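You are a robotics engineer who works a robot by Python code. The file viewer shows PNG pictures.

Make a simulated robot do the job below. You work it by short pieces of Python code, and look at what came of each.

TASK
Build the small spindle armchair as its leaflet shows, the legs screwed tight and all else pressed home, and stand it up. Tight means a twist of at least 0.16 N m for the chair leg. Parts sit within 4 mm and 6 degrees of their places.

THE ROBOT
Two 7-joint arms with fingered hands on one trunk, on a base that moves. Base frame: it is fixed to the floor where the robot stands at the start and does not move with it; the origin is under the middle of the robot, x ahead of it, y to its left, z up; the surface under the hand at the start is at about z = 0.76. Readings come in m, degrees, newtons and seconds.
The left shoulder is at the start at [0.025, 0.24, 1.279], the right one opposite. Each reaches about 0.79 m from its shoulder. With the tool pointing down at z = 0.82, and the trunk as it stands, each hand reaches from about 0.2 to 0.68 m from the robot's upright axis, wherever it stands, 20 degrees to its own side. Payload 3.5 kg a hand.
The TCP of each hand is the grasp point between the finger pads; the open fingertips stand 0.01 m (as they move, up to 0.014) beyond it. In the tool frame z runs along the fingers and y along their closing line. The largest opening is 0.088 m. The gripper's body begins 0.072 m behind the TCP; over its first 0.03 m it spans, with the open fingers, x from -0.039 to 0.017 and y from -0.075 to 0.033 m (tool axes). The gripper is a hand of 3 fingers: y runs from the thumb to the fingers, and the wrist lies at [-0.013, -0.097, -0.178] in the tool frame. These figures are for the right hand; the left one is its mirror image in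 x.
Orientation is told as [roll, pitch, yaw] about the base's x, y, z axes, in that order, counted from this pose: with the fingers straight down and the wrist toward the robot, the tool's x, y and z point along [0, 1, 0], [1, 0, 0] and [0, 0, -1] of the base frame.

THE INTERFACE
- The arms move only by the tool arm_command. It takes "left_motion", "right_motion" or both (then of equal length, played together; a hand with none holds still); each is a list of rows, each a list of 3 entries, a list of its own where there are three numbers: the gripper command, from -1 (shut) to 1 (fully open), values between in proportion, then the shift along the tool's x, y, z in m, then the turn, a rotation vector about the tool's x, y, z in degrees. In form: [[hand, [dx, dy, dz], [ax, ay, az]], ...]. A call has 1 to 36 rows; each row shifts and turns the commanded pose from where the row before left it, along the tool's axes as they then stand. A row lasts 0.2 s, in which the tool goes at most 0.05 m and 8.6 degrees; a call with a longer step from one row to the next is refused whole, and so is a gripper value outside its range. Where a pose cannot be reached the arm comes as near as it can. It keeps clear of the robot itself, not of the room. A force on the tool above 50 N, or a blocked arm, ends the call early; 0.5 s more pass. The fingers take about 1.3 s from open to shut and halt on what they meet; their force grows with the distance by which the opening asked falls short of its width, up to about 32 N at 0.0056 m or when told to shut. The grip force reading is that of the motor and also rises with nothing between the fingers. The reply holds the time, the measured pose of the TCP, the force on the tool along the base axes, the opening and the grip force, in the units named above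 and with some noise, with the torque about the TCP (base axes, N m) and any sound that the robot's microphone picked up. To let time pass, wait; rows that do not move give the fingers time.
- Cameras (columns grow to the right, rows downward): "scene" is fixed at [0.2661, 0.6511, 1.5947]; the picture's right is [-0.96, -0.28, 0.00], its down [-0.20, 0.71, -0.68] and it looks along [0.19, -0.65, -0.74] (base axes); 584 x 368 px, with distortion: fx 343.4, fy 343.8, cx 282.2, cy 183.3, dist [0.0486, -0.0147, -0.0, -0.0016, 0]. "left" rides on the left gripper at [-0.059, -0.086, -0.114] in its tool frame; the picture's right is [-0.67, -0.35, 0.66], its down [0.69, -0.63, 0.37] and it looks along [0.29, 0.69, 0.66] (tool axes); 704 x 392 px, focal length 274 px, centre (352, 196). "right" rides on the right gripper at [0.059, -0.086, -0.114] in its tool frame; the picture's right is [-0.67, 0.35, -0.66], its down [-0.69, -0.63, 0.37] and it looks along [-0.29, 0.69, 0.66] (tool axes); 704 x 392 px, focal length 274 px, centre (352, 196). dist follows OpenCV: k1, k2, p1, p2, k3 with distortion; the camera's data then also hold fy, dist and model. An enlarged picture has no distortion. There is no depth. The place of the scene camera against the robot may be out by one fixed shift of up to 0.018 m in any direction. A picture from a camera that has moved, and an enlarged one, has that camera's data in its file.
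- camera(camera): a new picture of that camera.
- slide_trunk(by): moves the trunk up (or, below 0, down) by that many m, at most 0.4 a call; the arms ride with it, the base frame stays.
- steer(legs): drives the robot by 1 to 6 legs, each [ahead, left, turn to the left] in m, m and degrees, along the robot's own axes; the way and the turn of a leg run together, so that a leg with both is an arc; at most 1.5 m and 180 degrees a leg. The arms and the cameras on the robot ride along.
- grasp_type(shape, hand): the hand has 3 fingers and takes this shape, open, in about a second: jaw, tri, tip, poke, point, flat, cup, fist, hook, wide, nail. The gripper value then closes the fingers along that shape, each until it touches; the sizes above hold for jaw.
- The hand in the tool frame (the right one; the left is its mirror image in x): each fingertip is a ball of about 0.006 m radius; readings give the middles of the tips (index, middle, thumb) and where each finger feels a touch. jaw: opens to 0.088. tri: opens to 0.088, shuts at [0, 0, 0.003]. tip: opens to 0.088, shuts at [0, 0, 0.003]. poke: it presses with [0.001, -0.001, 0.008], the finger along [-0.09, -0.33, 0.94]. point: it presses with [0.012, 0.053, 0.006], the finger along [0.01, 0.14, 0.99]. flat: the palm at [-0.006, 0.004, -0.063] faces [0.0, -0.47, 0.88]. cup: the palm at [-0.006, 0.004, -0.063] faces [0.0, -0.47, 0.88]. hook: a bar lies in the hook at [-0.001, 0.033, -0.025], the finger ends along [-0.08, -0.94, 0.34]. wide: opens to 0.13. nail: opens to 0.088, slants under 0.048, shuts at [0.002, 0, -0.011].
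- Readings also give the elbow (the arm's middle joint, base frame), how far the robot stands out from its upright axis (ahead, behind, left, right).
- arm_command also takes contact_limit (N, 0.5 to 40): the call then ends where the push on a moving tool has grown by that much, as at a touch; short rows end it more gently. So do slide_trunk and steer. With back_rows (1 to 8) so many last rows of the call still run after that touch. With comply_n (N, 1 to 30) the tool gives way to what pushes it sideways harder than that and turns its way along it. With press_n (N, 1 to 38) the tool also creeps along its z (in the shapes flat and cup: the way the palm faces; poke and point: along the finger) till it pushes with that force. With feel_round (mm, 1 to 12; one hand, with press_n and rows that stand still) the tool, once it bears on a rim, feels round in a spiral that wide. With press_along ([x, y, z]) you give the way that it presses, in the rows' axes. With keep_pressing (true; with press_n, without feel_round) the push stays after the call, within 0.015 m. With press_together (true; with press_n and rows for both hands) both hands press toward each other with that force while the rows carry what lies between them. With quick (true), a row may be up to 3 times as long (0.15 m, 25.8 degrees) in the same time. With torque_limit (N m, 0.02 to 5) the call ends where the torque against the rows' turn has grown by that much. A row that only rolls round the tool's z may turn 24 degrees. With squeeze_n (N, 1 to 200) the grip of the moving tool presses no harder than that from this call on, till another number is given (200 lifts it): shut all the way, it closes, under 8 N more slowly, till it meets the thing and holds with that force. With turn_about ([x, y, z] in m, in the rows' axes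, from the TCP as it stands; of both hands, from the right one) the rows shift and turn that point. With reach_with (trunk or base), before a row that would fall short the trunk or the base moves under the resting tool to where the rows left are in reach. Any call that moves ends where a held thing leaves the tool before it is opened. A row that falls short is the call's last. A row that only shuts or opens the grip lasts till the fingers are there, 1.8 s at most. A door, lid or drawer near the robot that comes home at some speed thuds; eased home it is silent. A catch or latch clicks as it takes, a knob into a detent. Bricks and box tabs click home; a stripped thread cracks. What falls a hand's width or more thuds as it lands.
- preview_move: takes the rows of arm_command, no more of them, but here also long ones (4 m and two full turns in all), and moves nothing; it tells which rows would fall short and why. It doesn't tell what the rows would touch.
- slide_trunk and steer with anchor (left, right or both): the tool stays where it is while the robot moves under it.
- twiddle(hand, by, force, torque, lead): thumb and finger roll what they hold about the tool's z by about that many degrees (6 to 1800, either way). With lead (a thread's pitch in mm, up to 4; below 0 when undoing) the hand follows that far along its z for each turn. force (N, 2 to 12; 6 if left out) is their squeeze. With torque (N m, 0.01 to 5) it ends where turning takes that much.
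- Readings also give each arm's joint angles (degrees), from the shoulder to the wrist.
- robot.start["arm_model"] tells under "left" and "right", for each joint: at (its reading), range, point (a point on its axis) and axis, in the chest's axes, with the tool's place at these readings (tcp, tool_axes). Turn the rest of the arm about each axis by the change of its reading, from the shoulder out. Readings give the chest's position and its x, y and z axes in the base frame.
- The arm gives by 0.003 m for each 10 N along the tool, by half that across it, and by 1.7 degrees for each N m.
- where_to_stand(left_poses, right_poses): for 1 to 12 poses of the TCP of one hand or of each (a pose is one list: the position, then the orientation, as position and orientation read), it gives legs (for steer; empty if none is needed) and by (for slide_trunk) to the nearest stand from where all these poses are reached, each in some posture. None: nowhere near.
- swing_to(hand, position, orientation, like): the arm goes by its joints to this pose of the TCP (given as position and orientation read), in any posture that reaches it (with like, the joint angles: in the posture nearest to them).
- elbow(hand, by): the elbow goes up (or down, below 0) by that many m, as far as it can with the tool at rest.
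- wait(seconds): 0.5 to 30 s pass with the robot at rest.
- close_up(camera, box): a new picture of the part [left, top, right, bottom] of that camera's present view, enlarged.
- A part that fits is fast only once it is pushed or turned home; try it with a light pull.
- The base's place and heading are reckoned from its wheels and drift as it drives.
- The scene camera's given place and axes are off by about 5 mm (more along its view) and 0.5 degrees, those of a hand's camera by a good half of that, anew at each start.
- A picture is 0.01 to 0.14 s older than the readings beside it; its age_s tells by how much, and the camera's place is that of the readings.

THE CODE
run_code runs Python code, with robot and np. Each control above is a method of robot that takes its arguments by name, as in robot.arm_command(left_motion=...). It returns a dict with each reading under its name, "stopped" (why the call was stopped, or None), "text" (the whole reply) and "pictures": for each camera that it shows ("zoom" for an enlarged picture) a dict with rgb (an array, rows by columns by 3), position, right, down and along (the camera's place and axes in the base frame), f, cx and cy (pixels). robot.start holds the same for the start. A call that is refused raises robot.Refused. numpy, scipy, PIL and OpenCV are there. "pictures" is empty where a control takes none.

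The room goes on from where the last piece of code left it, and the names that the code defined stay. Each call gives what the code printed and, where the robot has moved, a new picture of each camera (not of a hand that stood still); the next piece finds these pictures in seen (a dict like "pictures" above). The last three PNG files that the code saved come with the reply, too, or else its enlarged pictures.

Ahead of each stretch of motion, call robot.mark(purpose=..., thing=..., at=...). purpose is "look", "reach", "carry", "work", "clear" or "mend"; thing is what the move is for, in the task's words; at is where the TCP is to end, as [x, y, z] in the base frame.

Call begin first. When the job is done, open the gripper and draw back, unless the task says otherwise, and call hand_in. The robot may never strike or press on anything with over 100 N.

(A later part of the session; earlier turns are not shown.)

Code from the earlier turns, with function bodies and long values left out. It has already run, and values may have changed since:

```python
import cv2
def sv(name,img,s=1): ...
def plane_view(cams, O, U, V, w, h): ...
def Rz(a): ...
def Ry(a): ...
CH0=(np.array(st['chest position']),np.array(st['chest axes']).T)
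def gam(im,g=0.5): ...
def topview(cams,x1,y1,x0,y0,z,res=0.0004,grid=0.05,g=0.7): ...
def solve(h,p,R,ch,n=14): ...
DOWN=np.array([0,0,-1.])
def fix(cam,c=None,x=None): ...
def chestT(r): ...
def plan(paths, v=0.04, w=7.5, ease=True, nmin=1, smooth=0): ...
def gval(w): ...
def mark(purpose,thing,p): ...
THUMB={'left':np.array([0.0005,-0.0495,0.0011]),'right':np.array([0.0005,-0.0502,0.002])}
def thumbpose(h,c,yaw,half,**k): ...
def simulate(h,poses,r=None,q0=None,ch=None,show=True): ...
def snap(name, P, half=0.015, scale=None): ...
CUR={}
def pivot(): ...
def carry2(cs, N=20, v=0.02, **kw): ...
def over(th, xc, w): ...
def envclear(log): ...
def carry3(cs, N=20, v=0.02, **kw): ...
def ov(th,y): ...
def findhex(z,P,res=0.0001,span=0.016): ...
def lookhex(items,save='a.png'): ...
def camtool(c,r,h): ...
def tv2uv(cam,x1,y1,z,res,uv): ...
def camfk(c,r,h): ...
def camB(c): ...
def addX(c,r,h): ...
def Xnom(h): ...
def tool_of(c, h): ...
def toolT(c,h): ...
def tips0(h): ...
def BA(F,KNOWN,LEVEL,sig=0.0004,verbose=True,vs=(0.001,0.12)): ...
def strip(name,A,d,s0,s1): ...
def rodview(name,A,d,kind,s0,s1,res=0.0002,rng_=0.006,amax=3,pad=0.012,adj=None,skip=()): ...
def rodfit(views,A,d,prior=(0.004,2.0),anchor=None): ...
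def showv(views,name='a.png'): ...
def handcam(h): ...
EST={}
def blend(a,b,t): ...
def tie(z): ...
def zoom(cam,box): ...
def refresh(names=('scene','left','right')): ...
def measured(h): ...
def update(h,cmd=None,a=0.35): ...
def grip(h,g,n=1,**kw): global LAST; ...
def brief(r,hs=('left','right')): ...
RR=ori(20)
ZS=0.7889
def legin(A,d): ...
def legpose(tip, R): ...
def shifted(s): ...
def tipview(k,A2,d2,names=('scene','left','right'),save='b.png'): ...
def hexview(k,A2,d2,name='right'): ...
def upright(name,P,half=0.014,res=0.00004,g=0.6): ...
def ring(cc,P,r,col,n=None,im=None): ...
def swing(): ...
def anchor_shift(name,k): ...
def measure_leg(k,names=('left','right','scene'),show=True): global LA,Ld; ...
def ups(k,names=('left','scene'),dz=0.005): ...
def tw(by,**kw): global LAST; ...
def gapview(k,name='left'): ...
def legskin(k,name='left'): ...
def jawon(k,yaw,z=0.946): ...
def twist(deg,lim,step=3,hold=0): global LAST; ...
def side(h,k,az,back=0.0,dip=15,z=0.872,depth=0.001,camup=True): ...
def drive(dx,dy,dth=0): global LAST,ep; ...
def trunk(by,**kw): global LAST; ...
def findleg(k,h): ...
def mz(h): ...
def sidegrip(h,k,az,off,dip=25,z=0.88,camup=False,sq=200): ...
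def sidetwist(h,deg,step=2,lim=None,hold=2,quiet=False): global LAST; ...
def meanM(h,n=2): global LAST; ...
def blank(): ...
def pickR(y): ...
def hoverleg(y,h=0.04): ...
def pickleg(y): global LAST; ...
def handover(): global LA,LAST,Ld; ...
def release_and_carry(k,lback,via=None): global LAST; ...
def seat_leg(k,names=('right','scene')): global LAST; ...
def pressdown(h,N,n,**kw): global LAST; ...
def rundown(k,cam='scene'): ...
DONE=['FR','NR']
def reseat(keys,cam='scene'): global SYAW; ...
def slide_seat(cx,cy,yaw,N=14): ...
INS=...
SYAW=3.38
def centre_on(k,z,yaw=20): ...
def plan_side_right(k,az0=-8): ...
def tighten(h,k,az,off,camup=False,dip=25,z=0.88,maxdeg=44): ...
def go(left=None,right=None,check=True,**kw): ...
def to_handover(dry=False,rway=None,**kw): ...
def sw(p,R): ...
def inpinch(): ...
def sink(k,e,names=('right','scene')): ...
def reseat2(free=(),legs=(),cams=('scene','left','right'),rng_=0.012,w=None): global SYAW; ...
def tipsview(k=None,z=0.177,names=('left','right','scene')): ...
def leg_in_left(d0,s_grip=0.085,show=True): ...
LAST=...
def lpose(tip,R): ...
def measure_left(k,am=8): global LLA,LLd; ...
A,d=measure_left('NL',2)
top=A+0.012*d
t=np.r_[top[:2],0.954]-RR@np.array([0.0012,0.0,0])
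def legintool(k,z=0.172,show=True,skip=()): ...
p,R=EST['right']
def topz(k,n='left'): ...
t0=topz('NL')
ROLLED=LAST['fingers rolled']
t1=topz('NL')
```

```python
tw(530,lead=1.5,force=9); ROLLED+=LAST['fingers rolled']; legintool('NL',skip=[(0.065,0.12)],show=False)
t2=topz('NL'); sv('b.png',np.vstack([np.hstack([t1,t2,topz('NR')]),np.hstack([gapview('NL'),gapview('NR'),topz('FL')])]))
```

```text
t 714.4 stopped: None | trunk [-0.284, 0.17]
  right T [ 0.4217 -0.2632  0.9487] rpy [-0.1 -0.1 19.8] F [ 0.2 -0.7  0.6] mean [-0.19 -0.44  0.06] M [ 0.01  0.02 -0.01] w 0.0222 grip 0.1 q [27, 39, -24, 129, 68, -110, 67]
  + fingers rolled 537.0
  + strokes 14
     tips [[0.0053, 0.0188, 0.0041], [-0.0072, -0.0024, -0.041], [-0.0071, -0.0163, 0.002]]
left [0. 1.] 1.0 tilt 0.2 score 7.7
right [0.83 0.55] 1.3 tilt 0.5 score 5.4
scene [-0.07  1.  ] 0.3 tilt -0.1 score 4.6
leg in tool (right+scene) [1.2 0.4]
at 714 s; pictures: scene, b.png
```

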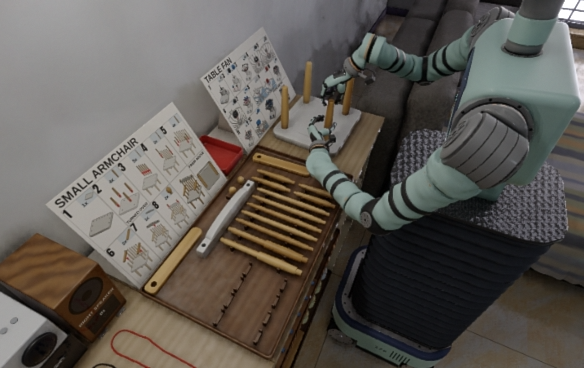

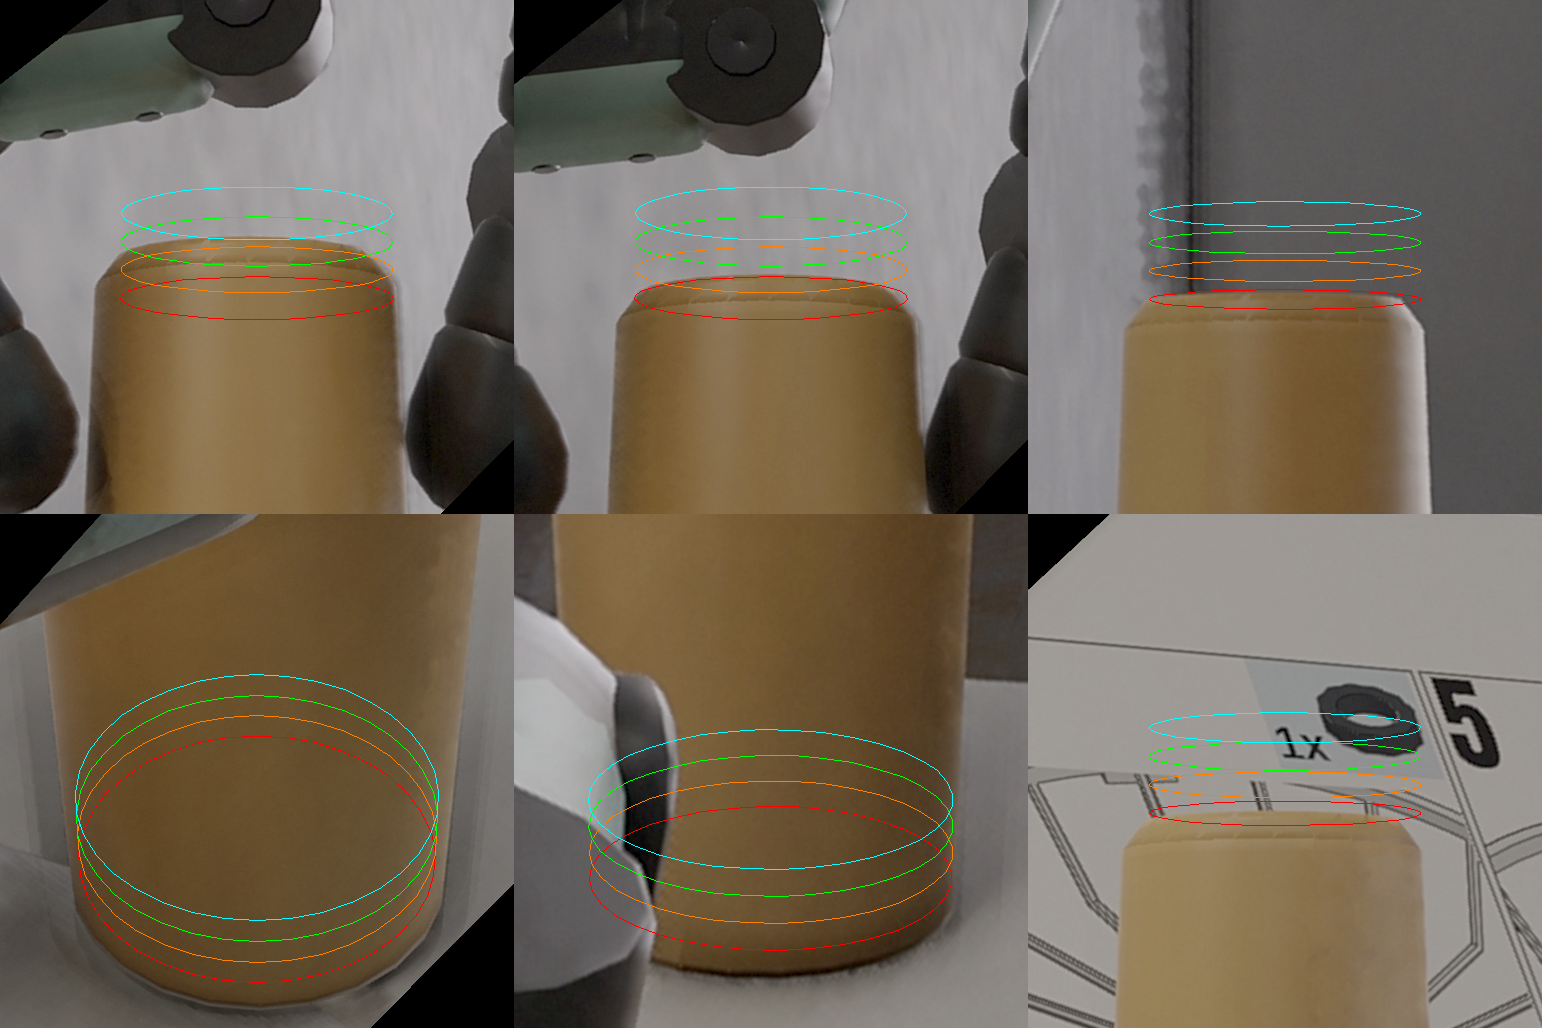

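```python
tw(150,lead=1.5,force=6); ROLLED+=LAST['fingers rolled']; legintool('NL',skip=[(0.065,0.12)],show=False)
t3=topz('NL'); sv('b.png',np.vstack([np.hstack([t2,t3,topz('NR')]),np.hstack([gapview('NL'),gapview('NR'),topz('FL')])]))
```

```text
t 729.4 stopped: None | trunk [-0.284, 0.17]
  right T [ 0.4215 -0.2634  0.9484] rpy [-0.1 -0.1 19.8] F [-0.1  0.1 -0.4] mean [-1.25 -0.8   0.08] M [-0.01  0.04 -0.01] w 0.0206 grip 0.0 q [27, 39, -24, 129, 68, -110, 67]
  + fingers rolled 150.0
  + strokes 6
     tips [[0.0089, 0.018, 0.0027], [-0.0069, -0.0015, -0.0422], [-0.008, -0.0161, 0.0033]]
left [0. 1.] 1.3 tilt 0.2 score 7.9
right [0.83 0.55] 1.4 tilt 0.4 score 5.5
scene [-0.06  1.  ] 0.8 tilt 0.2 score 4.5
leg in tool (right+scene) [1.1 0.8]
at 730 s; pictures: scene, b.png
```

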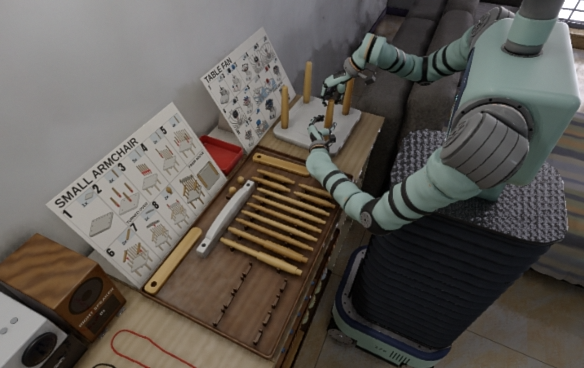

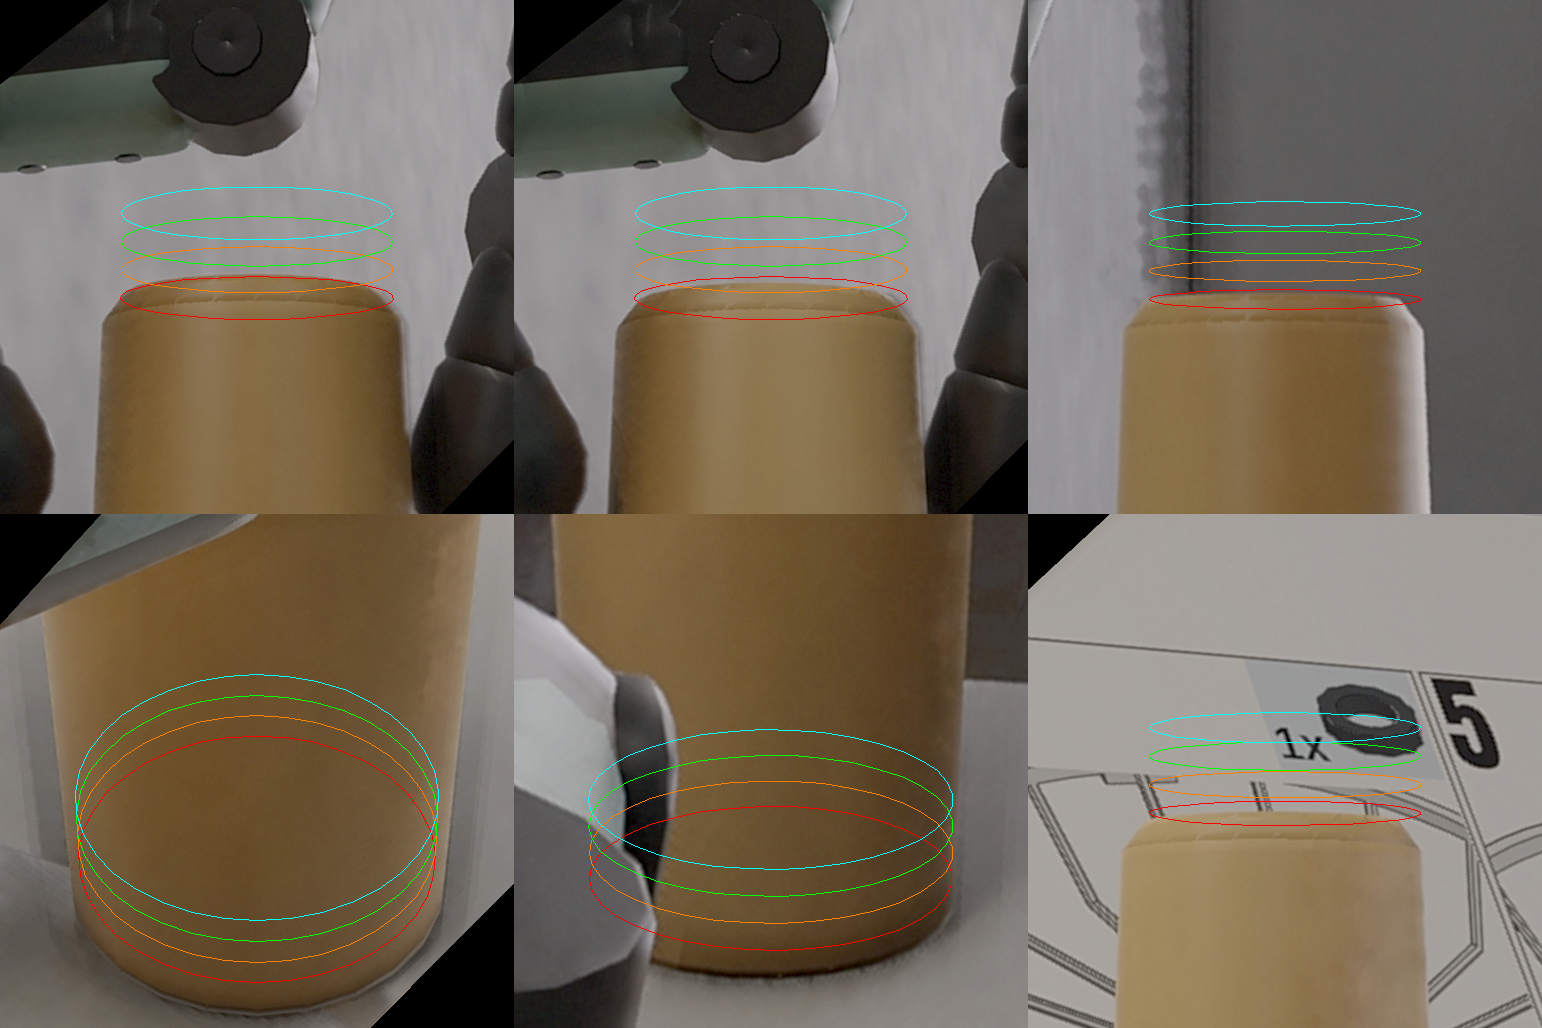

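```python
for az in (-75,-85,-95,-105):
  for dip in (25,10):
    print(az,dip); s0=side('left','NL',az,dip=dip,z=0.88); s1=side('left','NL',az-40,dip=dip,z=0.88)
    go(left=[s0,s1],dry=True,quiet=True)
```

```text
-75 25
left err 0.0002 margin 10 body 0.019 low elbow [0.1543 0.1181 0.9291] q end [ 60.  22. -83.  78. 154.  -3. -17.]
    room clearance of forearm (0.023, array([ 0.3652, -0.0673,  0.8685]), 'table')
12 rows; ['every row is in reach']
-75 10
left err 0.0002 margin 24 body 0.006 low elbow [0.1385 0.1218 0.9229] q end [ 39.  11. -54.  68. 134. -29.  -5.]
    room clearance of forearm (0.019, array([ 0.3625, -0.0684,  0.8639]), 'table')
11 rows; ['every row is in reach']
-85 25
left err 0.0001 margin 18 body 0.023 low elbow [0.1578 0.1206 0.9304] q end [ 58.  18. -75.  69. 146. -24.  -7.]
    room clearance of forearm (0.025, array([ 0.3673, -0.0666,  0.8704]), 'table')
11 rows; ['every row is in reach']
-85 10
left err 0.0001 margin 24 body 0.015 low elbow [0.1509 0.1322 0.9273] q end [ 43.   7. -47.  56. 137. -49.  -2.]
    room clearance of forearm (0.021, array([ 0.3637, -0.068 ,  0.8658]), 'table')
10 rows; ['every row is in reach']
-95 25
left err 0.0001 margin 22 body 0.027 low elbow [0.1619 0.1215 0.9321] q end [ 56.  12. -64.  56. 142. -48.  -3.]
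    room clearance of forearm (0.026, array([ 0.3713, -0.0655,  0.8713]), 'table')
11 rows; ['every row is in reach']
-95 10
left err 0.0001 margin 22 body 0.021 low elbow [0.1563 0.119  0.9299] q end [ 50.   0. -41.  39. 142. -70.  -2.]
    room clearance of forearm (0.025, array([ 0.3667, -0.0671,  0.8695]), 'table')
9 rows; ['every row is in reach']
-105 25
left err 0.0002 margin 22 body 0.033 low elbow [0.1673 0.123  0.9345] q end [ 59.   2. -53.  37. 142. -71.  -3.]
    room clearance of forearm (0.028, array([ 0.3763, -0.0643,  0.873 ]), 'table')
10 rows; ['every row is in reach']
-105 10
left err 0.0172 margin 3 body 0.035 low elbow [0.1685 0.1245 0.935 ] q end [ 65. -10. -46.   5. 161. -93.  -8.]
    room clearance of forearm (0.029, array([ 0.3761, -0.0647,  0.8744]), 'table')
8 rows; ['every row is in reach']
at 730 s; pictures: scene
```

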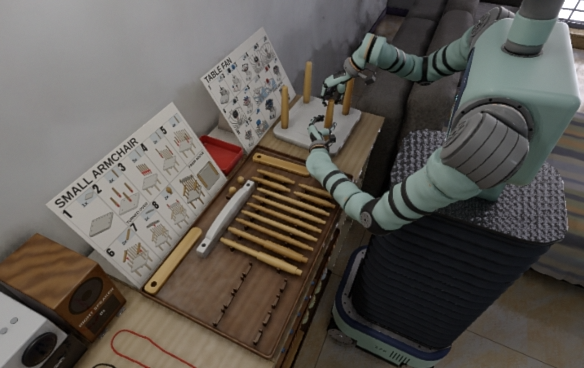

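```python
pr,Rr=EST['right']; mark('work','chair leg',EST['left'][0])
go(right=[(pr+[0,0,0.03],Rr),(pr+[0.03,-0.06,0.10],Rr)],left=[EST['left']]*2,gl=-1,gr=gval(0.05),v=0.025,hold=2,squeeze_n=200,smooth=1)
def twist_on(h,maxdeg=32):
    tot=0; m_=mz(h)
    while tot<maxdeg and not LAST['stopped']:
        d=8 if m_<0.07 else 4; m_=sidetwist(h,d); tot+=d
        if m_>0.225:
            m_=meanM(h)
            if m_>0.225: break
    return m_
print(twist_on('left'))
```

```text
t 731.5 stopped: None | trunk [-0.284, 0.17]
  left T [ 0.424  -0.2609  0.8762] rpy [-90.6  -2.4 -15.1] F [ 0.  -0.8  0.7] mean [-0.16  0.34  1.35] M [-0.02 -0.05 -0.05] w 0.0152 grip 31.9 q [25, 0, -36, 66, 130, -35, -13]
     touch [[-0.0043, 0.0132, 0.0019], [0.0096, 0.0123, 0.0034], [0.0002, -0.0141, 0.0026]]
  right T [ 0.4525 -0.3243  1.0475] rpy [-0.1 -0.1 19.9] F [ 0.8  0.5 -0.4] mean [ 0.03 -0.11  0.29] M [0.01 0.   0.01] w 0.0491 grip 0.0 q [37, 50, -12, 126, 92, -117, 68]
   off target left [-0.  -0.2  0.2] mm [-0.1 -0.1 -0.2] elbow [0.1563 0.1078 0.9301]
   off target right [ 0.7 -0.1 -1. ] mm [0.  0.  0.1] elbow [ 0.211  -0.5505  1.064 ]
turned 7.9 Mz 0.16 F [ 2.8 -2.   3. ] grip 32.5 tips [[-0.0043, 0.0139, 0.0028], [0.0099, 0.0148, 0.0038], [-0.0006, -0.0173, 0.0021]]  []
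turned 3.6 Mz 0.20 F [ 1.  -1.9  2.3] grip 32.4 tips [[-0.0047, 0.0148, 0.0032], [0.0099, 0.0148, 0.0038], [-0.0006, -0.0173, 0.0021]]  []
turned 4.3 Mz 0.24 F [ 3.2 -1.6  0.3] grip 31.9 tips [[-0.006, 0.0141, 0.0038], [0.0099, 0.0148, 0.0038], [-0.0006, -0.0173, 0.0021]]  []
Mz [0.24 0.19 0.25] F [ 3.6 -1.5  1.2]
0.22666666666666666
at 736 s; pictures: scene, right, left
```

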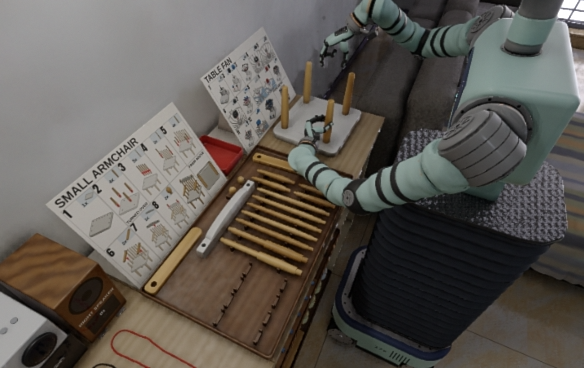

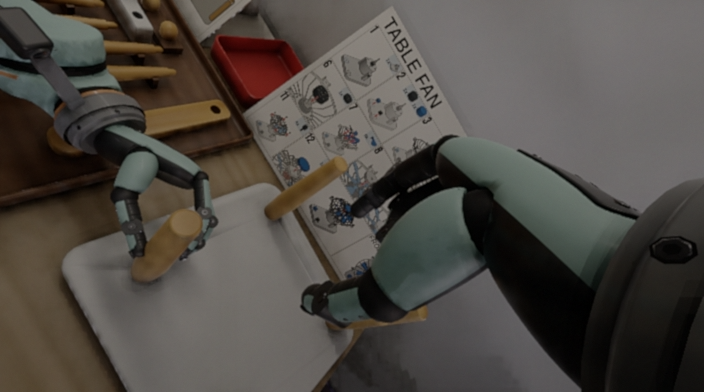

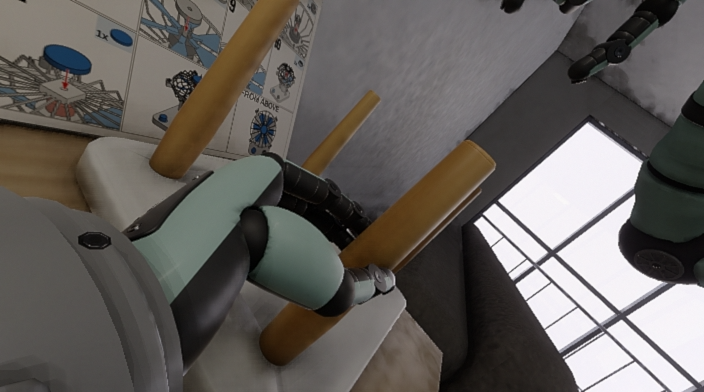

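```python
sidetwist('left',4); print(meanM('left',2))
```

```text
turned 3.8 Mz 0.21 F [ 2.5 -2.   0.5] grip 31.9 tips [[-0.006, 0.0141, 0.0038], [0.0099, 0.0148, 0.0038], [-0.0006, -0.0173, 0.0021]]  []
Mz [0.21 0.23 0.25] F [ 2.  -1.5  1.4]
0.22999999999999998
at 738 s; pictures: scene, left
```

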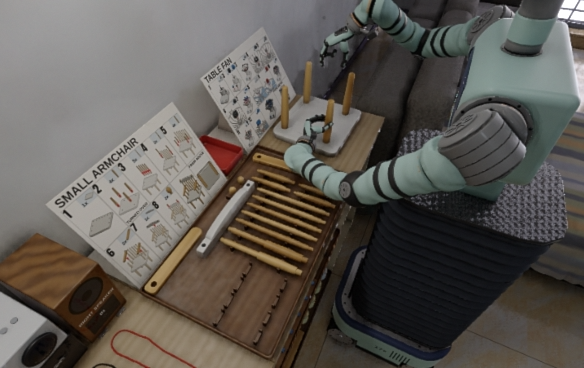

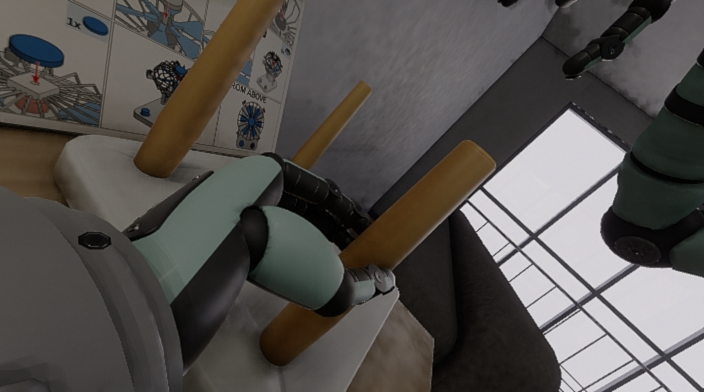

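```python
DONE.append('NL'); p,R=EST['left']; mark('clear','chair leg',p-0.05*R[:,2]); grip('left',gval(0.06),n=1); update('left')
reseat2([],['FL','FR','NR','NL'],cams=('scene','left','right'),rng_=0.014)
reseat2([],['FL','FR','NR','NL'],cams=('scene','left','right'),rng_=0.004)
```

```text
t 739.3 stopped: None | trunk [-0.284, 0.17]
  left T [ 0.4244 -0.2607  0.8753] rpy [-90.6  -2.  -35. ] F [0.2 0.4 0.2] mean [ 1.1  -0.72  0.34] M [-0.01  0.02 -0.01] w 0.0604 grip 0.0 q [40, -2, -34, 43, 144, -65, -7]
     tips [[-0.0054, 0.0357, 0.0041], [0.0106, 0.0363, 0.0033], [-0.0009, -0.0374, 0.002]]
seat [ 0.503  -0.3624 -2.7258] res [] [('FL', 'scene'), ('FL', 'left'), ('FL', 'right'), ('FR', 'scene'), ('FR', 'left'), ('NR', 'scene'), ('NL', 'scene'), ('NL', 'left'), ('NL', 'right')] [ 0.5 -0.4 -0.2  0.2 -0.4 -0.1 -0.2 -0.1  0.3  0. ] moved {'FL': [-0.3, 0.4], 'FR': [-0.0, 0.4], 'NL': [-0.3, 0.2], 'NR': [-0.0, 0.2]}
seat [ 0.5029 -0.3624 -2.7062] res [] [('FL', 'scene'), ('FL', 'left'), ('FL', 'right'), ('FR', 'scene'), ('FR', 'left'), ('NR', 'scene'), ('NL', 'scene'), ('NL', 'left'), ('NL', 'right')] [ 0.4 -0.4 -0.2  0.2 -0.4 -0.1 -0.1 -0.1  0.2  0. ] moved {'FL': [-0.1, 0.1], 'FR': [-0.0, 0.1], 'NL': [-0.1, 0.0], 'NR': [-0.0, 0.0]}
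at 739 s; pictures: scene, left, 1799_zoom.png, 1800_zoom.png, 1801_zoom.png
```

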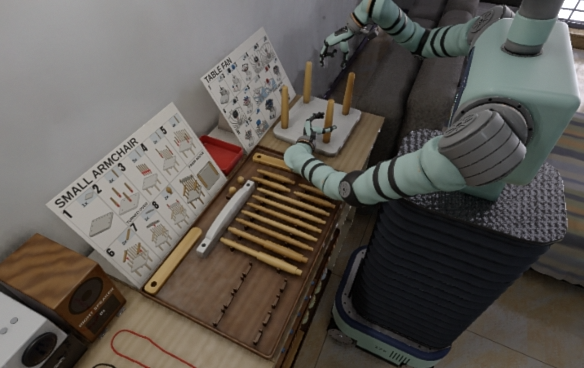

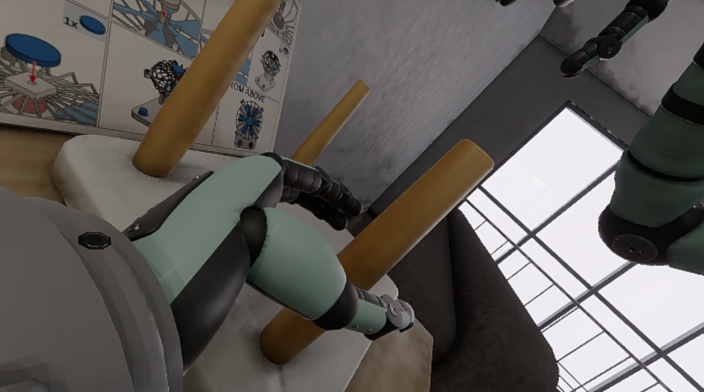

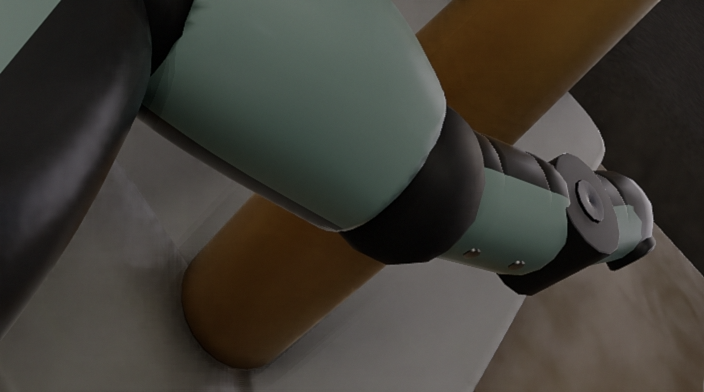

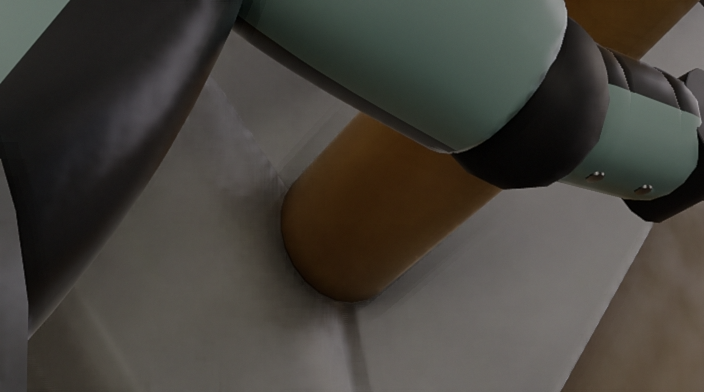

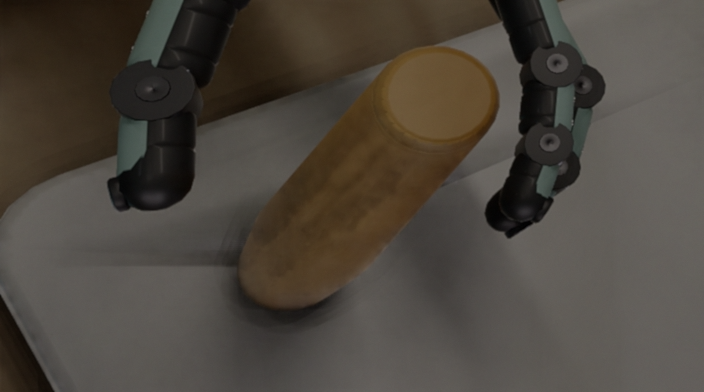

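```python
print(THUMB, CH0, chestT(LAST))
def handpts(h,open_=0.088):
    # spheres (tool frame, right hand; mirrored for left)
    w=open_/2+0.006; S=[]
    def seg(a,b,r,n=5):
        for t in np.linspace(0,1,n): S.append(np.r_[np.array(a)*(1-t)+np.array(b)*t,r])
    for x in (0.006,-0.011):
        seg([x,w,0.002],[x,w*0.75+0.017,-0.016],0.0075); seg([x,w*0.75+0.017,-0.016],[x,w*0.45+0.026,-0.042],0.009); seg([x,w*0.45+0.026,-0.042],[x,0.022,-0.075],0.011)
    nf=len(S)
    seg([-0.002,0.016,-0.078],[-0.008,-0.045,-0.12],0.02); seg([-0.008,-0.045,-0.12],[-0.013,-0.097,-0.178],0.034)
    seg([0.059,-0.086,-0.114],[0.072,-0.105,-0.132],0.028,2); seg([0.059,-0.1,-0.13],[0.0,-0.08,-0.15],0.012)
    seg([0,-w*0.7-0.021,-0.024],[0,-0.045,-0.065],0.011); seg([0,-0.045,-0.065],[0,-0.04,-0.09],0.018,3)
    S=np.array(S)
    if h=='left': S[:,0]*=-1
    return S
def stool_clear(h,pose,C,yaw,phi,S=None):
    # C centre of the seat's mid plane; phi=0 upside down, 180 upright
    S=handpts(h) if S is None else S; p,R=pose; f=np.radians(phi); B=Rz(yaw)@np.array([[np.cos(f),0,np.sin(f)],[0,1,0],[-np.sin(f),0,np.cos(f)]]).T
    P=((p+S[:,:3]@R.T)-C)@B; r=S[:,3]
    d=np.linalg.norm(np.maximum(np.abs(P)-[0.13,0.143,0.0135],0),axis=1)-r
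    dl=np.sqrt((np.abs(P[:,0])-0.085)**2+(np.abs(P[:,1])-0.0947)**2+(P[:,2]-np.clip(P[:,2],0,0.1815))**2)-r-0.0145
    return round(d.min()*1000),round(dl.min()*1000)
def es(phi): f=np.radians(phi); return np.array([-np.cos(f),0,-np.sin(f)])
def en(phi): f=np.radians(phi); return np.array([-np.sin(f),0,np.cos(f)])
for toe,lean,back in ((40,35,0),(40,25,0),(36,35,0),(36,35,-6),(40,42,0),(40,42,-8),(45,30,0),(45,30,-8)):
    ps=thumbpose('left',[0,0,0],0,0.146,tilt=lean,toe=toe,back=back)
    print(toe,lean,back,'stage1',[stool_clear('left',ps,0.092*es(f),0,f) for f in (0,30,60,90,102)],'stage2',[stool_clear('left',ps,-0.008*es(f),0,f) for f in (102,130,180)])
refresh(); zs=[CUR['scene']]; z=snap('scene',np.array([0.503,-0.362,0.78]),half=0.2); sv('b.png',topview([z],0.68,-0.18,0.33,-0.55,ZS,res=0.0004))
```

```text
{'left': array([ 0.0005, -0.0495,  0.0011]), 'right': array([ 0.0005, -0.0502,  0.002 ])} (array([-0.0203,  0.0004,  1.2784]), array([[ 0.9995,  0.    ,  0.0303],
       [ 0.    ,  1.    , -0.0002],
       [-0.0303,  0.0002,  0.9995]])) (array([-0.0064, -0.1064,  1.2089]), array([[ 0.9967, -0.0035,  0.0806],
       [ 0.0035,  1.    , -0.0008],
       [-0.0806,  0.0012,  0.9967]]))
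40 35 0 stage1 [(7, 6), (8, 41), (8, 42), (7, 45), (7, 46)] stage2 [(-7, 17), (7, 50), (7, 37)]
40 25 0 stage1 [(6, 6), (7, 39), (5, 41), (4, 44), (4, 44)] stage2 [(-5, 16), (0, 42), (6, 22)]
36 35 0 stage1 [(8, 4), (9, 42), (8, 43), (8, 46), (8, 46)] stage2 [(-6, 15), (8, 51), (8, 39)]
36 35 -6 stage1 [(8, 12), (9, 42), (8, 44), (8, 46), (8, 47)] stage2 [(0, 23), (8, 57), (8, 31)]
40 42 0 stage1 [(8, 6), (9, 42), (9, 43), (8, 45), (8, 46)] stage2 [(-10, 17), (8, 52), (8, 47)]
40 42 -8 stage1 [(8, 17), (9, 42), (9, 44), (8, 46), (8, 47)] stage2 [(1, 27), (8, 56), (8, 37)]
45 30 0 stage1 [(5, 9), (7, 38), (6, 34), (5, 43), (5, 44)] stage2 [(-9, 18), (0, 39), (5, 28)]
45 30 -8 stage1 [(6, 18), (7, 34), (6, 41), (5, 44), (5, 45)] stage2 [(3, 27), (-4, 40), (6, 17)]
at 739 s; pictures: b.png
```

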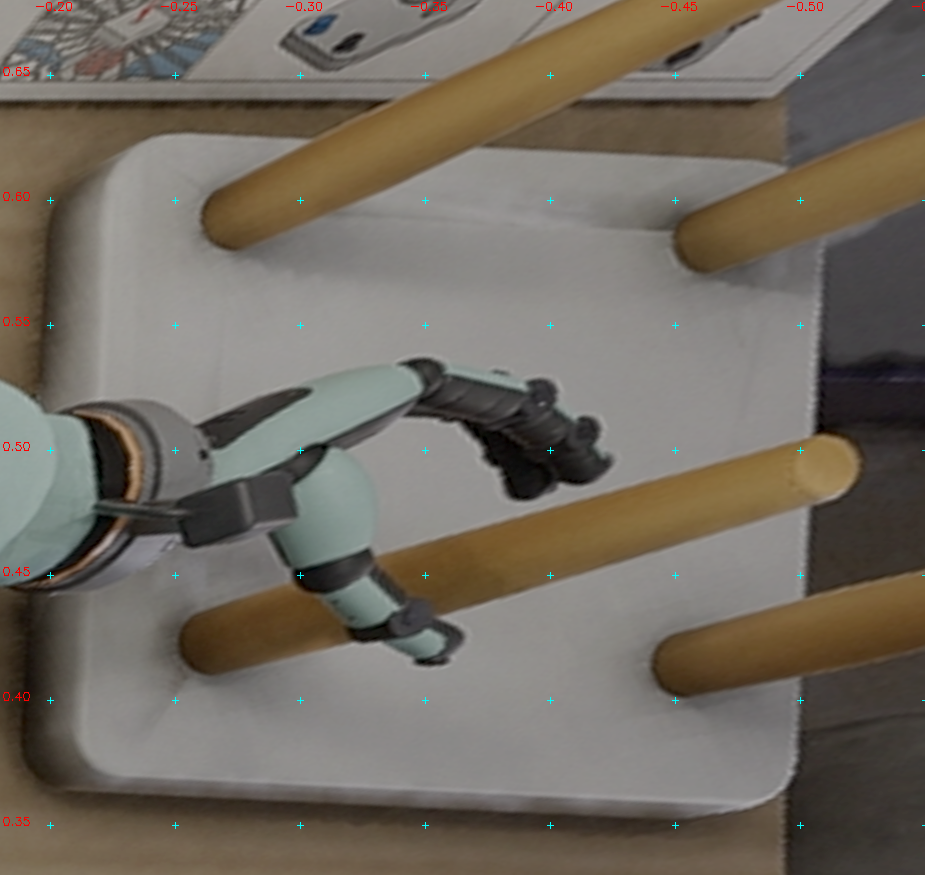

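```python
Cs=np.r_[np.mean([INS[k][:2] for k in INS],0),ZS]
def seatview(cams,C,yaw,z,res=0.0003,hx=0.155,hy=0.165):
    B=Rz(yaw); O=np.r_[C[:2],z]+B@[hx,hy,0]; im=gam(plane_view([fix(c) for c in cams],O,B@[0,-res,0],B@[-res,0,0],int(2*hy/res),int(2*hx/res)),0.6).copy()
    return im,lambda x,y:(int(round((hy-y)/res)),int(round((hx-x)/res)))
def outline(x0,x1,w,r0,r1):
    P=[]
    for cx,cy,r,a0 in ((x1-r1,w-r1,r1,0),(x0+r0,w-r0,r0,90),(x0+r0,-w+r0,r0,180),(x1-r1,-w+r1,r1,270)):
        for a in np.radians(np.linspace(a0,a0+90,8)): P.append((cx+r*np.cos(a),cy+r*np.sin(a)))
    return P
for n,f in (('right','a.png'),('scene','b.png')):
    cams=[snap(n,Cs+Rz(SYAW)@[x,y,0],half=0.1) for x in (-0.08,0.08) for y in (-0.09,0.09)]; cams=[c for c in cams if c is not None]+[CUR[n]]
    im,uv=seatview(cams,Cs,SYAW,ZS-0.003); cv2.polylines(im,[np.array([uv(*p_) for p_ in outline(-0.14,0.12,0.143,0.018,0.032)])],True,(255,0,0),1); sv(f,im)
```

```text
at 739 s; pictures: a.png, b.png
```

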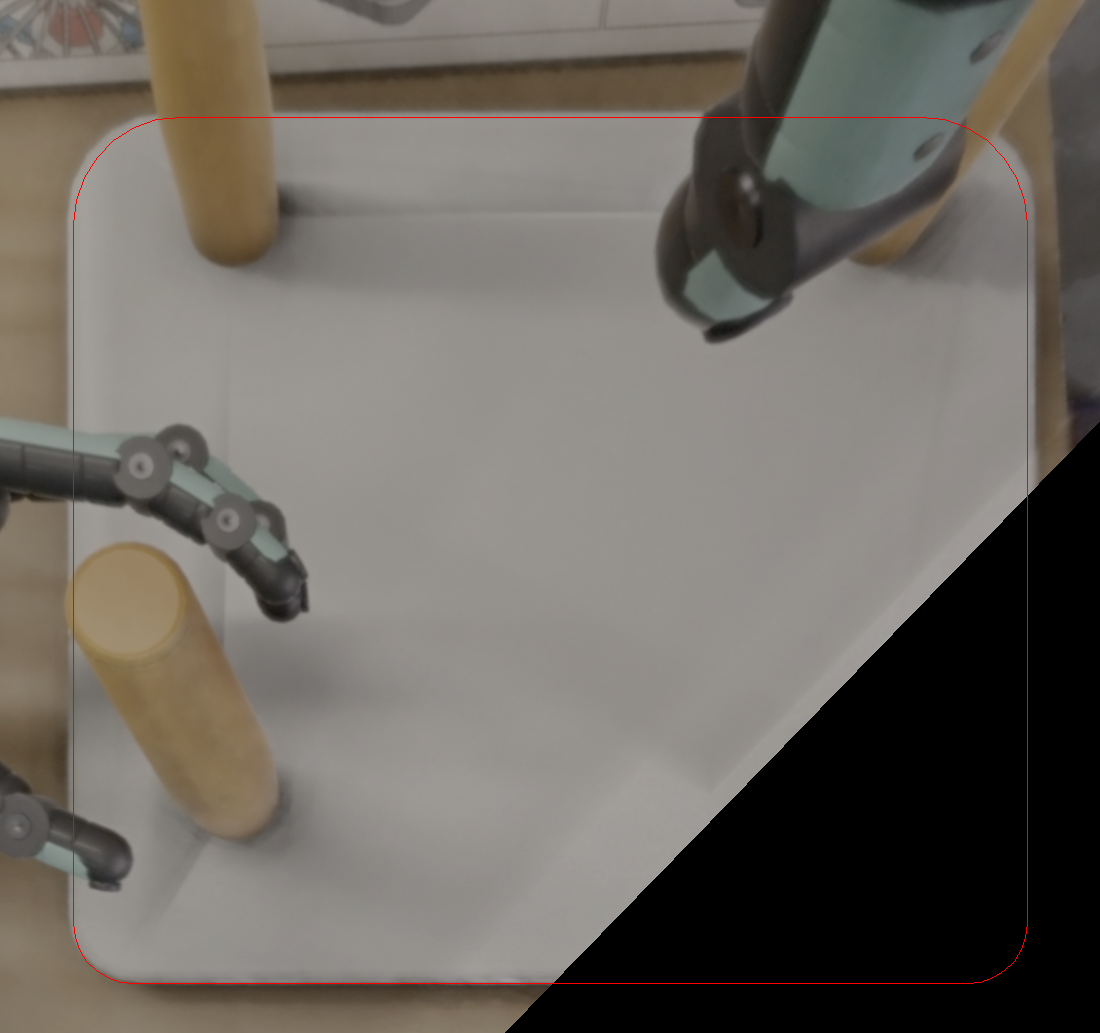

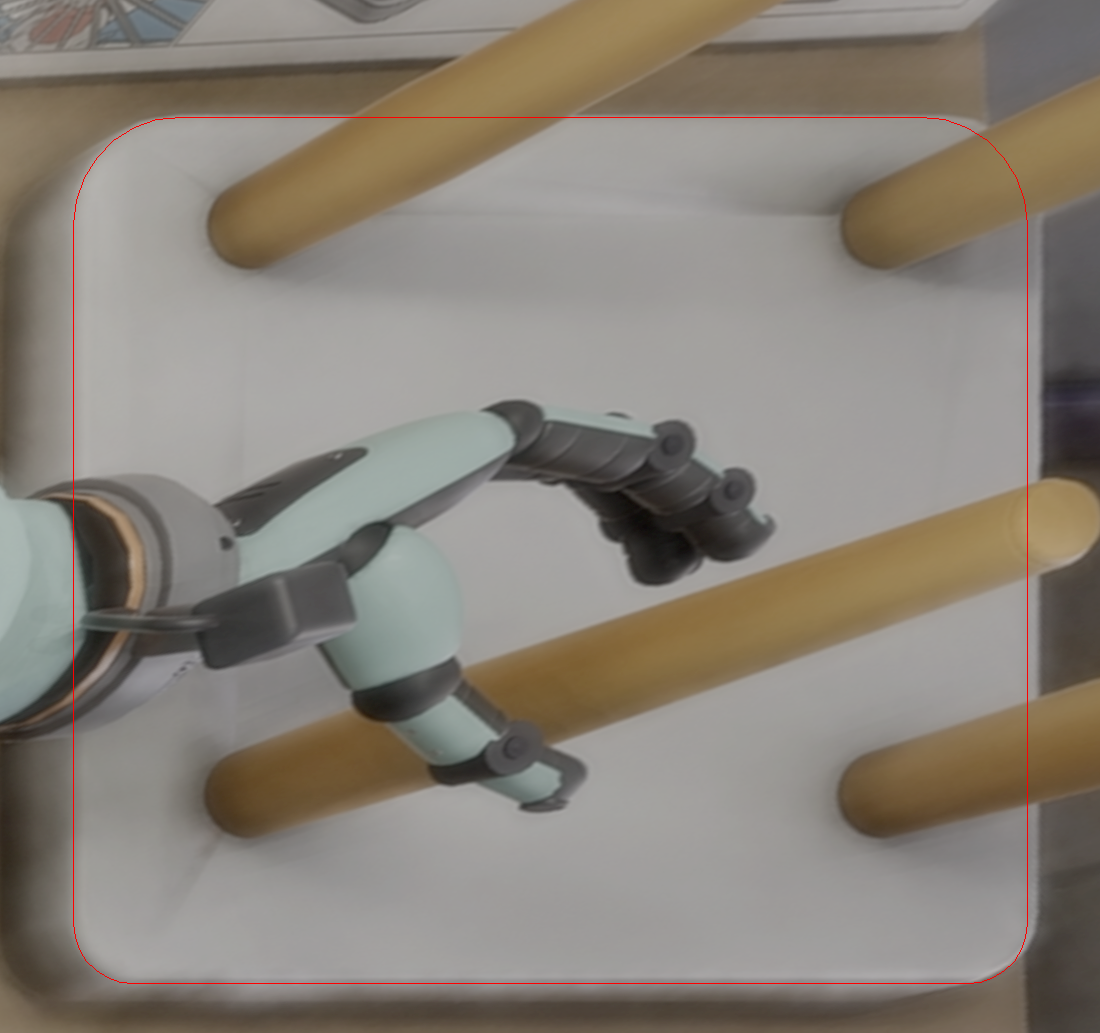

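```python
def chest2(y,dz,x=-0.002):
    # dz from the present trunk height (chest z 1.209)
    return (np.array([x-0.0044-0.23*dz,y,1.2089+dz]),Ry(4.62-41*dz))
def stool_clear(h,pose,C,yaw,phi,S=None):
    S=handpts(h) if S is None else S; p,R=pose; f=np.radians(phi); B=Rz(yaw)@np.array([[np.cos(f),0,np.sin(f)],[0,1,0],[-np.sin(f),0,np.cos(f)]]).T
    P=((p+S[:,:3]@R.T)-C)@B; r=S[:,3]
    d=np.linalg.norm(np.maximum(np.abs(P+[0.0095,0,0])-[0.1305,0.144,0.0135],0),axis=1)-r
    dl=np.sqrt((np.abs(P[:,0])-0.085)**2+(np.abs(P[:,1])-0.0947)**2+(P[:,2]-np.clip(P[:,2],0,0.1815))**2)-r-0.0145
    return round(d.min()*1000),round(dl.min()*1000)
for toe,lean,back in ((36,35,-10),(40,35,-6),(40,35,-10),(40,42,-8),(34,42,-14),(30,42,-16),(44,35,-5),(36,28,-10)):
    ps=thumbpose('left',[0,0,0],0,0.146,tilt=lean,toe=toe,back=back)
    print(toe,lean,back,'stage1',[stool_clear('left',ps,0.083*es(f),0,f) for f in (0,10,60,105)],'stage2',[stool_clear('left',ps,-0.017*es(f),0,f) for f in (105,130,180)],'wrist',ps[0]+ps[1]@[0.013,-0.097,-0.178]-[0,0.146,0])
P0=np.r_[Cs[:2],0.7755]+Rz(SYAW)@[0.083,0,0]; print(P0)
ZT=0.761
def piv1(phi,xe,y):
    # pivot of stage 1 with the rounded corner on the table; xe = x of corner 1's centre
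    if phi<=90: c=0.219*es(phi)-0.0095*en(phi); return np.array([xe-c[0],y,ZT+0.004-c[2]])
    c=0.219*es(phi)+0.0095*en(phi); return np.array([xe-0.019-c[0],y,ZT+0.004-c[2]])
for f in (0,30,60,75,90,105): print(f,piv1(f,0.53,-0.35))
for by,dz in ((-0.17,0),(-0.17,-0.05),(-0.2,-0.03),(-0.2,-0.06),(-0.23,0),(-0.23,-0.04)):
    ch=chest2(by,dz); print('--- base',by,'dz',dz)
    for h in ('left','right'):
        k=dict(tilt=40 if h=='left' else 32,toe=40,back=-8)
        ws=[thumbpose(h,P0,SYAW,0.16,**k),thumbpose(h,P0,SYAW,0.146,**k),thumbpose(h,[0.6,-0.355,0.96],0,0.146,**k),thumbpose(h,piv1(105,0.53,-0.35),0,0.146,**k)]
        s=solve(h,*ws[0],ch,n=8)
        if not s: print(h,'no solution'); continue
        simulate(h,plan({h:ws})[h],q0=s[0][1],ch=ch)
```

```text
36 35 -10 stage1 [(7, 10), (8, 24), (7, 42), (7, 44)] stage2 [(7, 33), (7, 55), (7, 25)] wrist [-0.0513  0.1219  0.1304]
40 35 -6 stage1 [(6, 7), (7, 20), (7, 41), (6, 43)] stage2 [(2, 29), (6, 48), (6, 28)] wrist [-0.0685  0.1165  0.1273]
40 35 -10 stage1 [(7, 13), (7, 26), (6, 41), (6, 43)] stage2 [(6, 34), (6, 48), (7, 23)] wrist [-0.0595  0.1165  0.1318]
40 42 -8 stage1 [(7, 10), (8, 23), (8, 42), (7, 44)] stage2 [(6, 32), (7, 53), (7, 36)] wrist [-0.0752  0.1269  0.1129]
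34 42 -14 stage1 [(9, 15), (9, 29), (9, 44), (9, 45)] stage2 [(9, 39), (9, 64), (9, 30)] wrist [-0.0496  0.1356  0.1168]
30 42 -16 stage1 [(10, 15), (10, 29), (9, 45), (9, 46)] stage2 [(9, 41), (9, 71), (10, 29)] wrist [-0.0362  0.1406  0.1158]
44 35 -5 stage1 [(5, 8), (6, 21), (6, 39), (5, 42)] stage2 [(0, 28), (4, 41), (5, 29)] wrist [-0.0786  0.1106  0.1268]
36 28 -10 stage1 [(6, 10), (7, 23), (5, 41), (5, 43)] stage2 [(5, 33), (5, 48), (6, 15)] wrist [-0.0394  0.1093  0.1449]
[ 0.5858 -0.3663  0.7755]
0 [ 0.749  -0.35    0.7745]
30 [ 0.7149 -0.35    0.8827]
60 [ 0.6313 -0.35    0.9594]
75 [ 0.5775 -0.35    0.979 ]
90 [ 0.5205 -0.35    0.984 ]
105 [ 0.4635 -0.35    0.979 ]
--- base -0.17 dz 0
left no solution
right no solution
--- base -0.17 dz -0.05
left err 0.0001 margin 30 body 0.113 low elbow [0.2978 0.1769 1.0091] q end [ 55.  34. -47. 114.  45. -52.  53.]
    room clearance of forearm (0.057, array([ 0.5264, -0.093 ,  0.9017]), 'table')
right err 0.0001 margin 40 body 0.145 low elbow [ 0.1695 -0.5993  0.9524] q end [ 25.  40.  18. 104. 114. -96.  -1.]
    room clearance of forearm (0.013, array([ 0.4631, -0.6013,  0.9279]), 'sofa')
--- base -0.2 dz -0.03
left err 0.0002 margin 30 body 0.115 low elbow [0.2795 0.1768 1.0335] q end [ 52.  40. -49. 114.  44. -45.  50.]
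    room clearance of forearm (0.057, array([ 0.5264, -0.093 ,  0.9017]), 'table')
right err 0.0001 margin 38 body 0.140 low elbow [ 0.1603 -0.6257  0.9673] q end [ 23.  39.  12. 106. 109. -88.  -3.]
    room clearance of forearm (0.015, array([ 0.4624, -0.6052,  0.9311]), 'sofa')
--- base -0.2 dz -0.06
left err 0.0002 margin 26 body 0.127 low elbow [0.2949 0.1786 1.0177] q end [ 56.  41. -47. 118.  48. -50.  53.]
    room clearance of forearm (0.057, array([ 0.5264, -0.093 ,  0.9017]), 'table')
right err 0.0000 margin 36 body 0.141 low elbow [ 0.2395 -0.5459  0.9308] q end [ 26.  40.  15. 108. 111. -94.   3.]
    room clearance of forearm (0.007, array([ 0.4614, -0.6057,  0.923 ]), 'sofa')
--- base -0.23 dz 0
left err 0.0001 margin 31 body 0.106 low elbow [0.2491 0.1651 1.0502] q end [ 45.  42. -47. 113.  46. -38.  41.]
    room clearance of forearm (0.057, array([ 0.5265, -0.093 ,  0.9017]), 'table')
right err 0.0002 margin 36 body 0.134 low elbow [ 0.1495 -0.652   0.9931] q end [ 21.  39.   4. 105. 103. -79.  -7.]
    room clearance of forearm (0.022, array([ 0.4634, -0.6082,  0.9382]), 'sofa')
--- base -0.23 dz -0.04
left err 0.0002 margin 26 body 0.129 low elbow [0.2748 0.1776 1.0464] q end [ 53.  47. -49. 118.  46. -42.  51.]
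    room clearance of forearm (0.057, array([ 0.5264, -0.093 ,  0.9017]), 'table')
right err 0.0000 margin 34 body 0.136 low elbow [ 0.2359 -0.5665  0.9479] q end [ 25.  39.   8. 110. 105. -86.   2.]
    room clearance of forearm (0.01, array([ 0.4606, -0.6098,  0.9265]), 'sofa')
at 739 s; pictures: none, as the robot has not moved
```

```python
KL=dict(tilt=40,toe=38,back=-9); KR=dict(tilt=28,toe=38,back=-10); KK={'left':KL,'right':KR}
DY=-0.114; Cm=np.r_[Cs[:2],0.7755]
preL=thumbpose('left',P0+[-0.02,-DY,0.17],SYAW,0.165,**KL); preR=thumbpose('right',P0+[-0.02,-DY,0.22],SYAW,0.165,**KR)
p,R=EST['left']; a=(p-0.055*R[:,2]+[0,0,0.01],R); m=blend(a,preL,0.45); m=(m[0]+[0,0.02,0.015],m[1])
pr,Rr=EST['right']; L=[a,m,preL]; Rw_=[blend((pr,Rr),preR,0.15),blend((pr,Rr),preR,0.55),preR]
pl=go(left=L,right=Rw_,dry=True,smooth=1)
for h in pl: print(h,[stool_clear(h,ps,Cm,SYAW,0) for ps in pl[h]])
ch=chest2(-0.22,0)
for h,pre in (('left',preL),('right',preR)):
    q,_=simulate(h,pl[h],show=False); s0=(pre[0]+[0,DY,0],pre[1])
    print('drive',[stool_clear(h,(pre[0]+[0,DY*t,0],pre[1]),Cm,SYAW,0) for t in (0,0.25,0.5,0.75,1)])
    ws=[s0,thumbpose(h,P0+[0,0,0.11],SYAW,0.163,**KK[h]),thumbpose(h,P0,SYAW,0.158,**KK[h]),thumbpose(h,P0,SYAW,0.146,**KK[h])]
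    ps=plan({h:ws})[h]; print([stool_clear(h,x_,Cm,SYAW,0) for x_ in ps]); q,_=simulate(h,ps,q0=q,ch=ch)
    ws=[ws[-1],thumbpose(h,[0.6,-0.355,0.96],0,0.146,**KK[h]),thumbpose(h,piv1(105,0.53,-0.35),0,0.146,**KK[h])]; simulate(h,plan({h:ws})[h],q0=q,ch=ch)
```

```text
left err 0.0002 margin 17 body 0.072 low elbow [0.2351 0.092  0.9797] q end [ 52.  27. -40.  76.  89. -35. -15.]
    room clearance of forearm (0.018, array([ 0.4624, -0.0395,  0.8631]), 'table')
right err 0.0000 margin 21 body 0.161 low elbow [ 0.2123 -0.5108  1.0199] q end [ 42.  34.   9.  75. 104. -96. -12.]
    room clearance of forearm (0.127, array([ 0.206 , -0.5198,  1.0225]), 'sofa')
14 rows; ['every row is in reach', 'left fingertips at the last pose, as now bent (base frame): [[0.581, -0.249, 0.991], [0.594, -0.242, 0.99], [0.555, -0.195, 0.951]]', 'right fingertips at the last pose, as now bent (base frame): [[0.54, -0.464, 1.023], [0.51, -0.501, 1.049], [0.493, -0.498, 1.0]]']
left [(70, 35), (80, 53), (95, 62), (108, 62), (123, 64), (139, 68), (154, 72), (165, 76), (175, 79), (185, 84), (195, 89), (205, 96), (212, 102), (216, 107)]
right [(249, 106), (248, 99), (246, 93), (245, 88), (243, 84), (242, 81), (241, 79), (239, 78), (235, 78), (231, 79), (227, 76), (223, 65), (219, 55), (217, 49)]
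drive [(216, 107), (201, 82), (186, 59), (174, 40), (166, 32)]
[(146, 22), (111, 23), (76, 19), (43, 18), (20, 17), (8, 10)]
left err 0.0004 margin 9 body 0.076 low elbow [0.2742 0.0187 1.0122] q end [ 59.  -0. -13.  11. 125. -46. -92.]
    room clearance of forearm (0.049, array([ 0.5325, -0.0908,  0.8942]), 'table')
left err 0.1751 margin 3 body 0.077 low elbow [ 0.3094 -0.0439  1.0723] q end [ 78.   5.   9.   5. 105. -80. -57.]
    room clearance of forearm (0.065, array([ 0.5423, -0.0891,  0.9103]), 'table')
drive [(217, 49), (217, 43), (217, 48), (217, 62), (220, 62)]
[(197, 44), (159, 27), (122, 26), (84, 21), (48, 20), (20, 19), (7, 13)]
right err 0.0002 margin 19 body 0.134 low elbow [ 0.2527 -0.5622  1.0163] q end [ 50.  22.  16.  23.  94. -75. -66.]
    room clearance of forearm (0.036, array([ 0.4814, -0.6017,  0.945 ]), 'sofa')
right err 0.0002 margin 31 body 0.133 low elbow [ 0.1732 -0.608   0.9805] q end [ 25.  31.  11. 102. 105. -99.  -1.]
    room clearance of forearm (0.049, array([ 0.4815, -0.6013,  0.9597]), 'sofa')
at 739 s; pictures: scene
```

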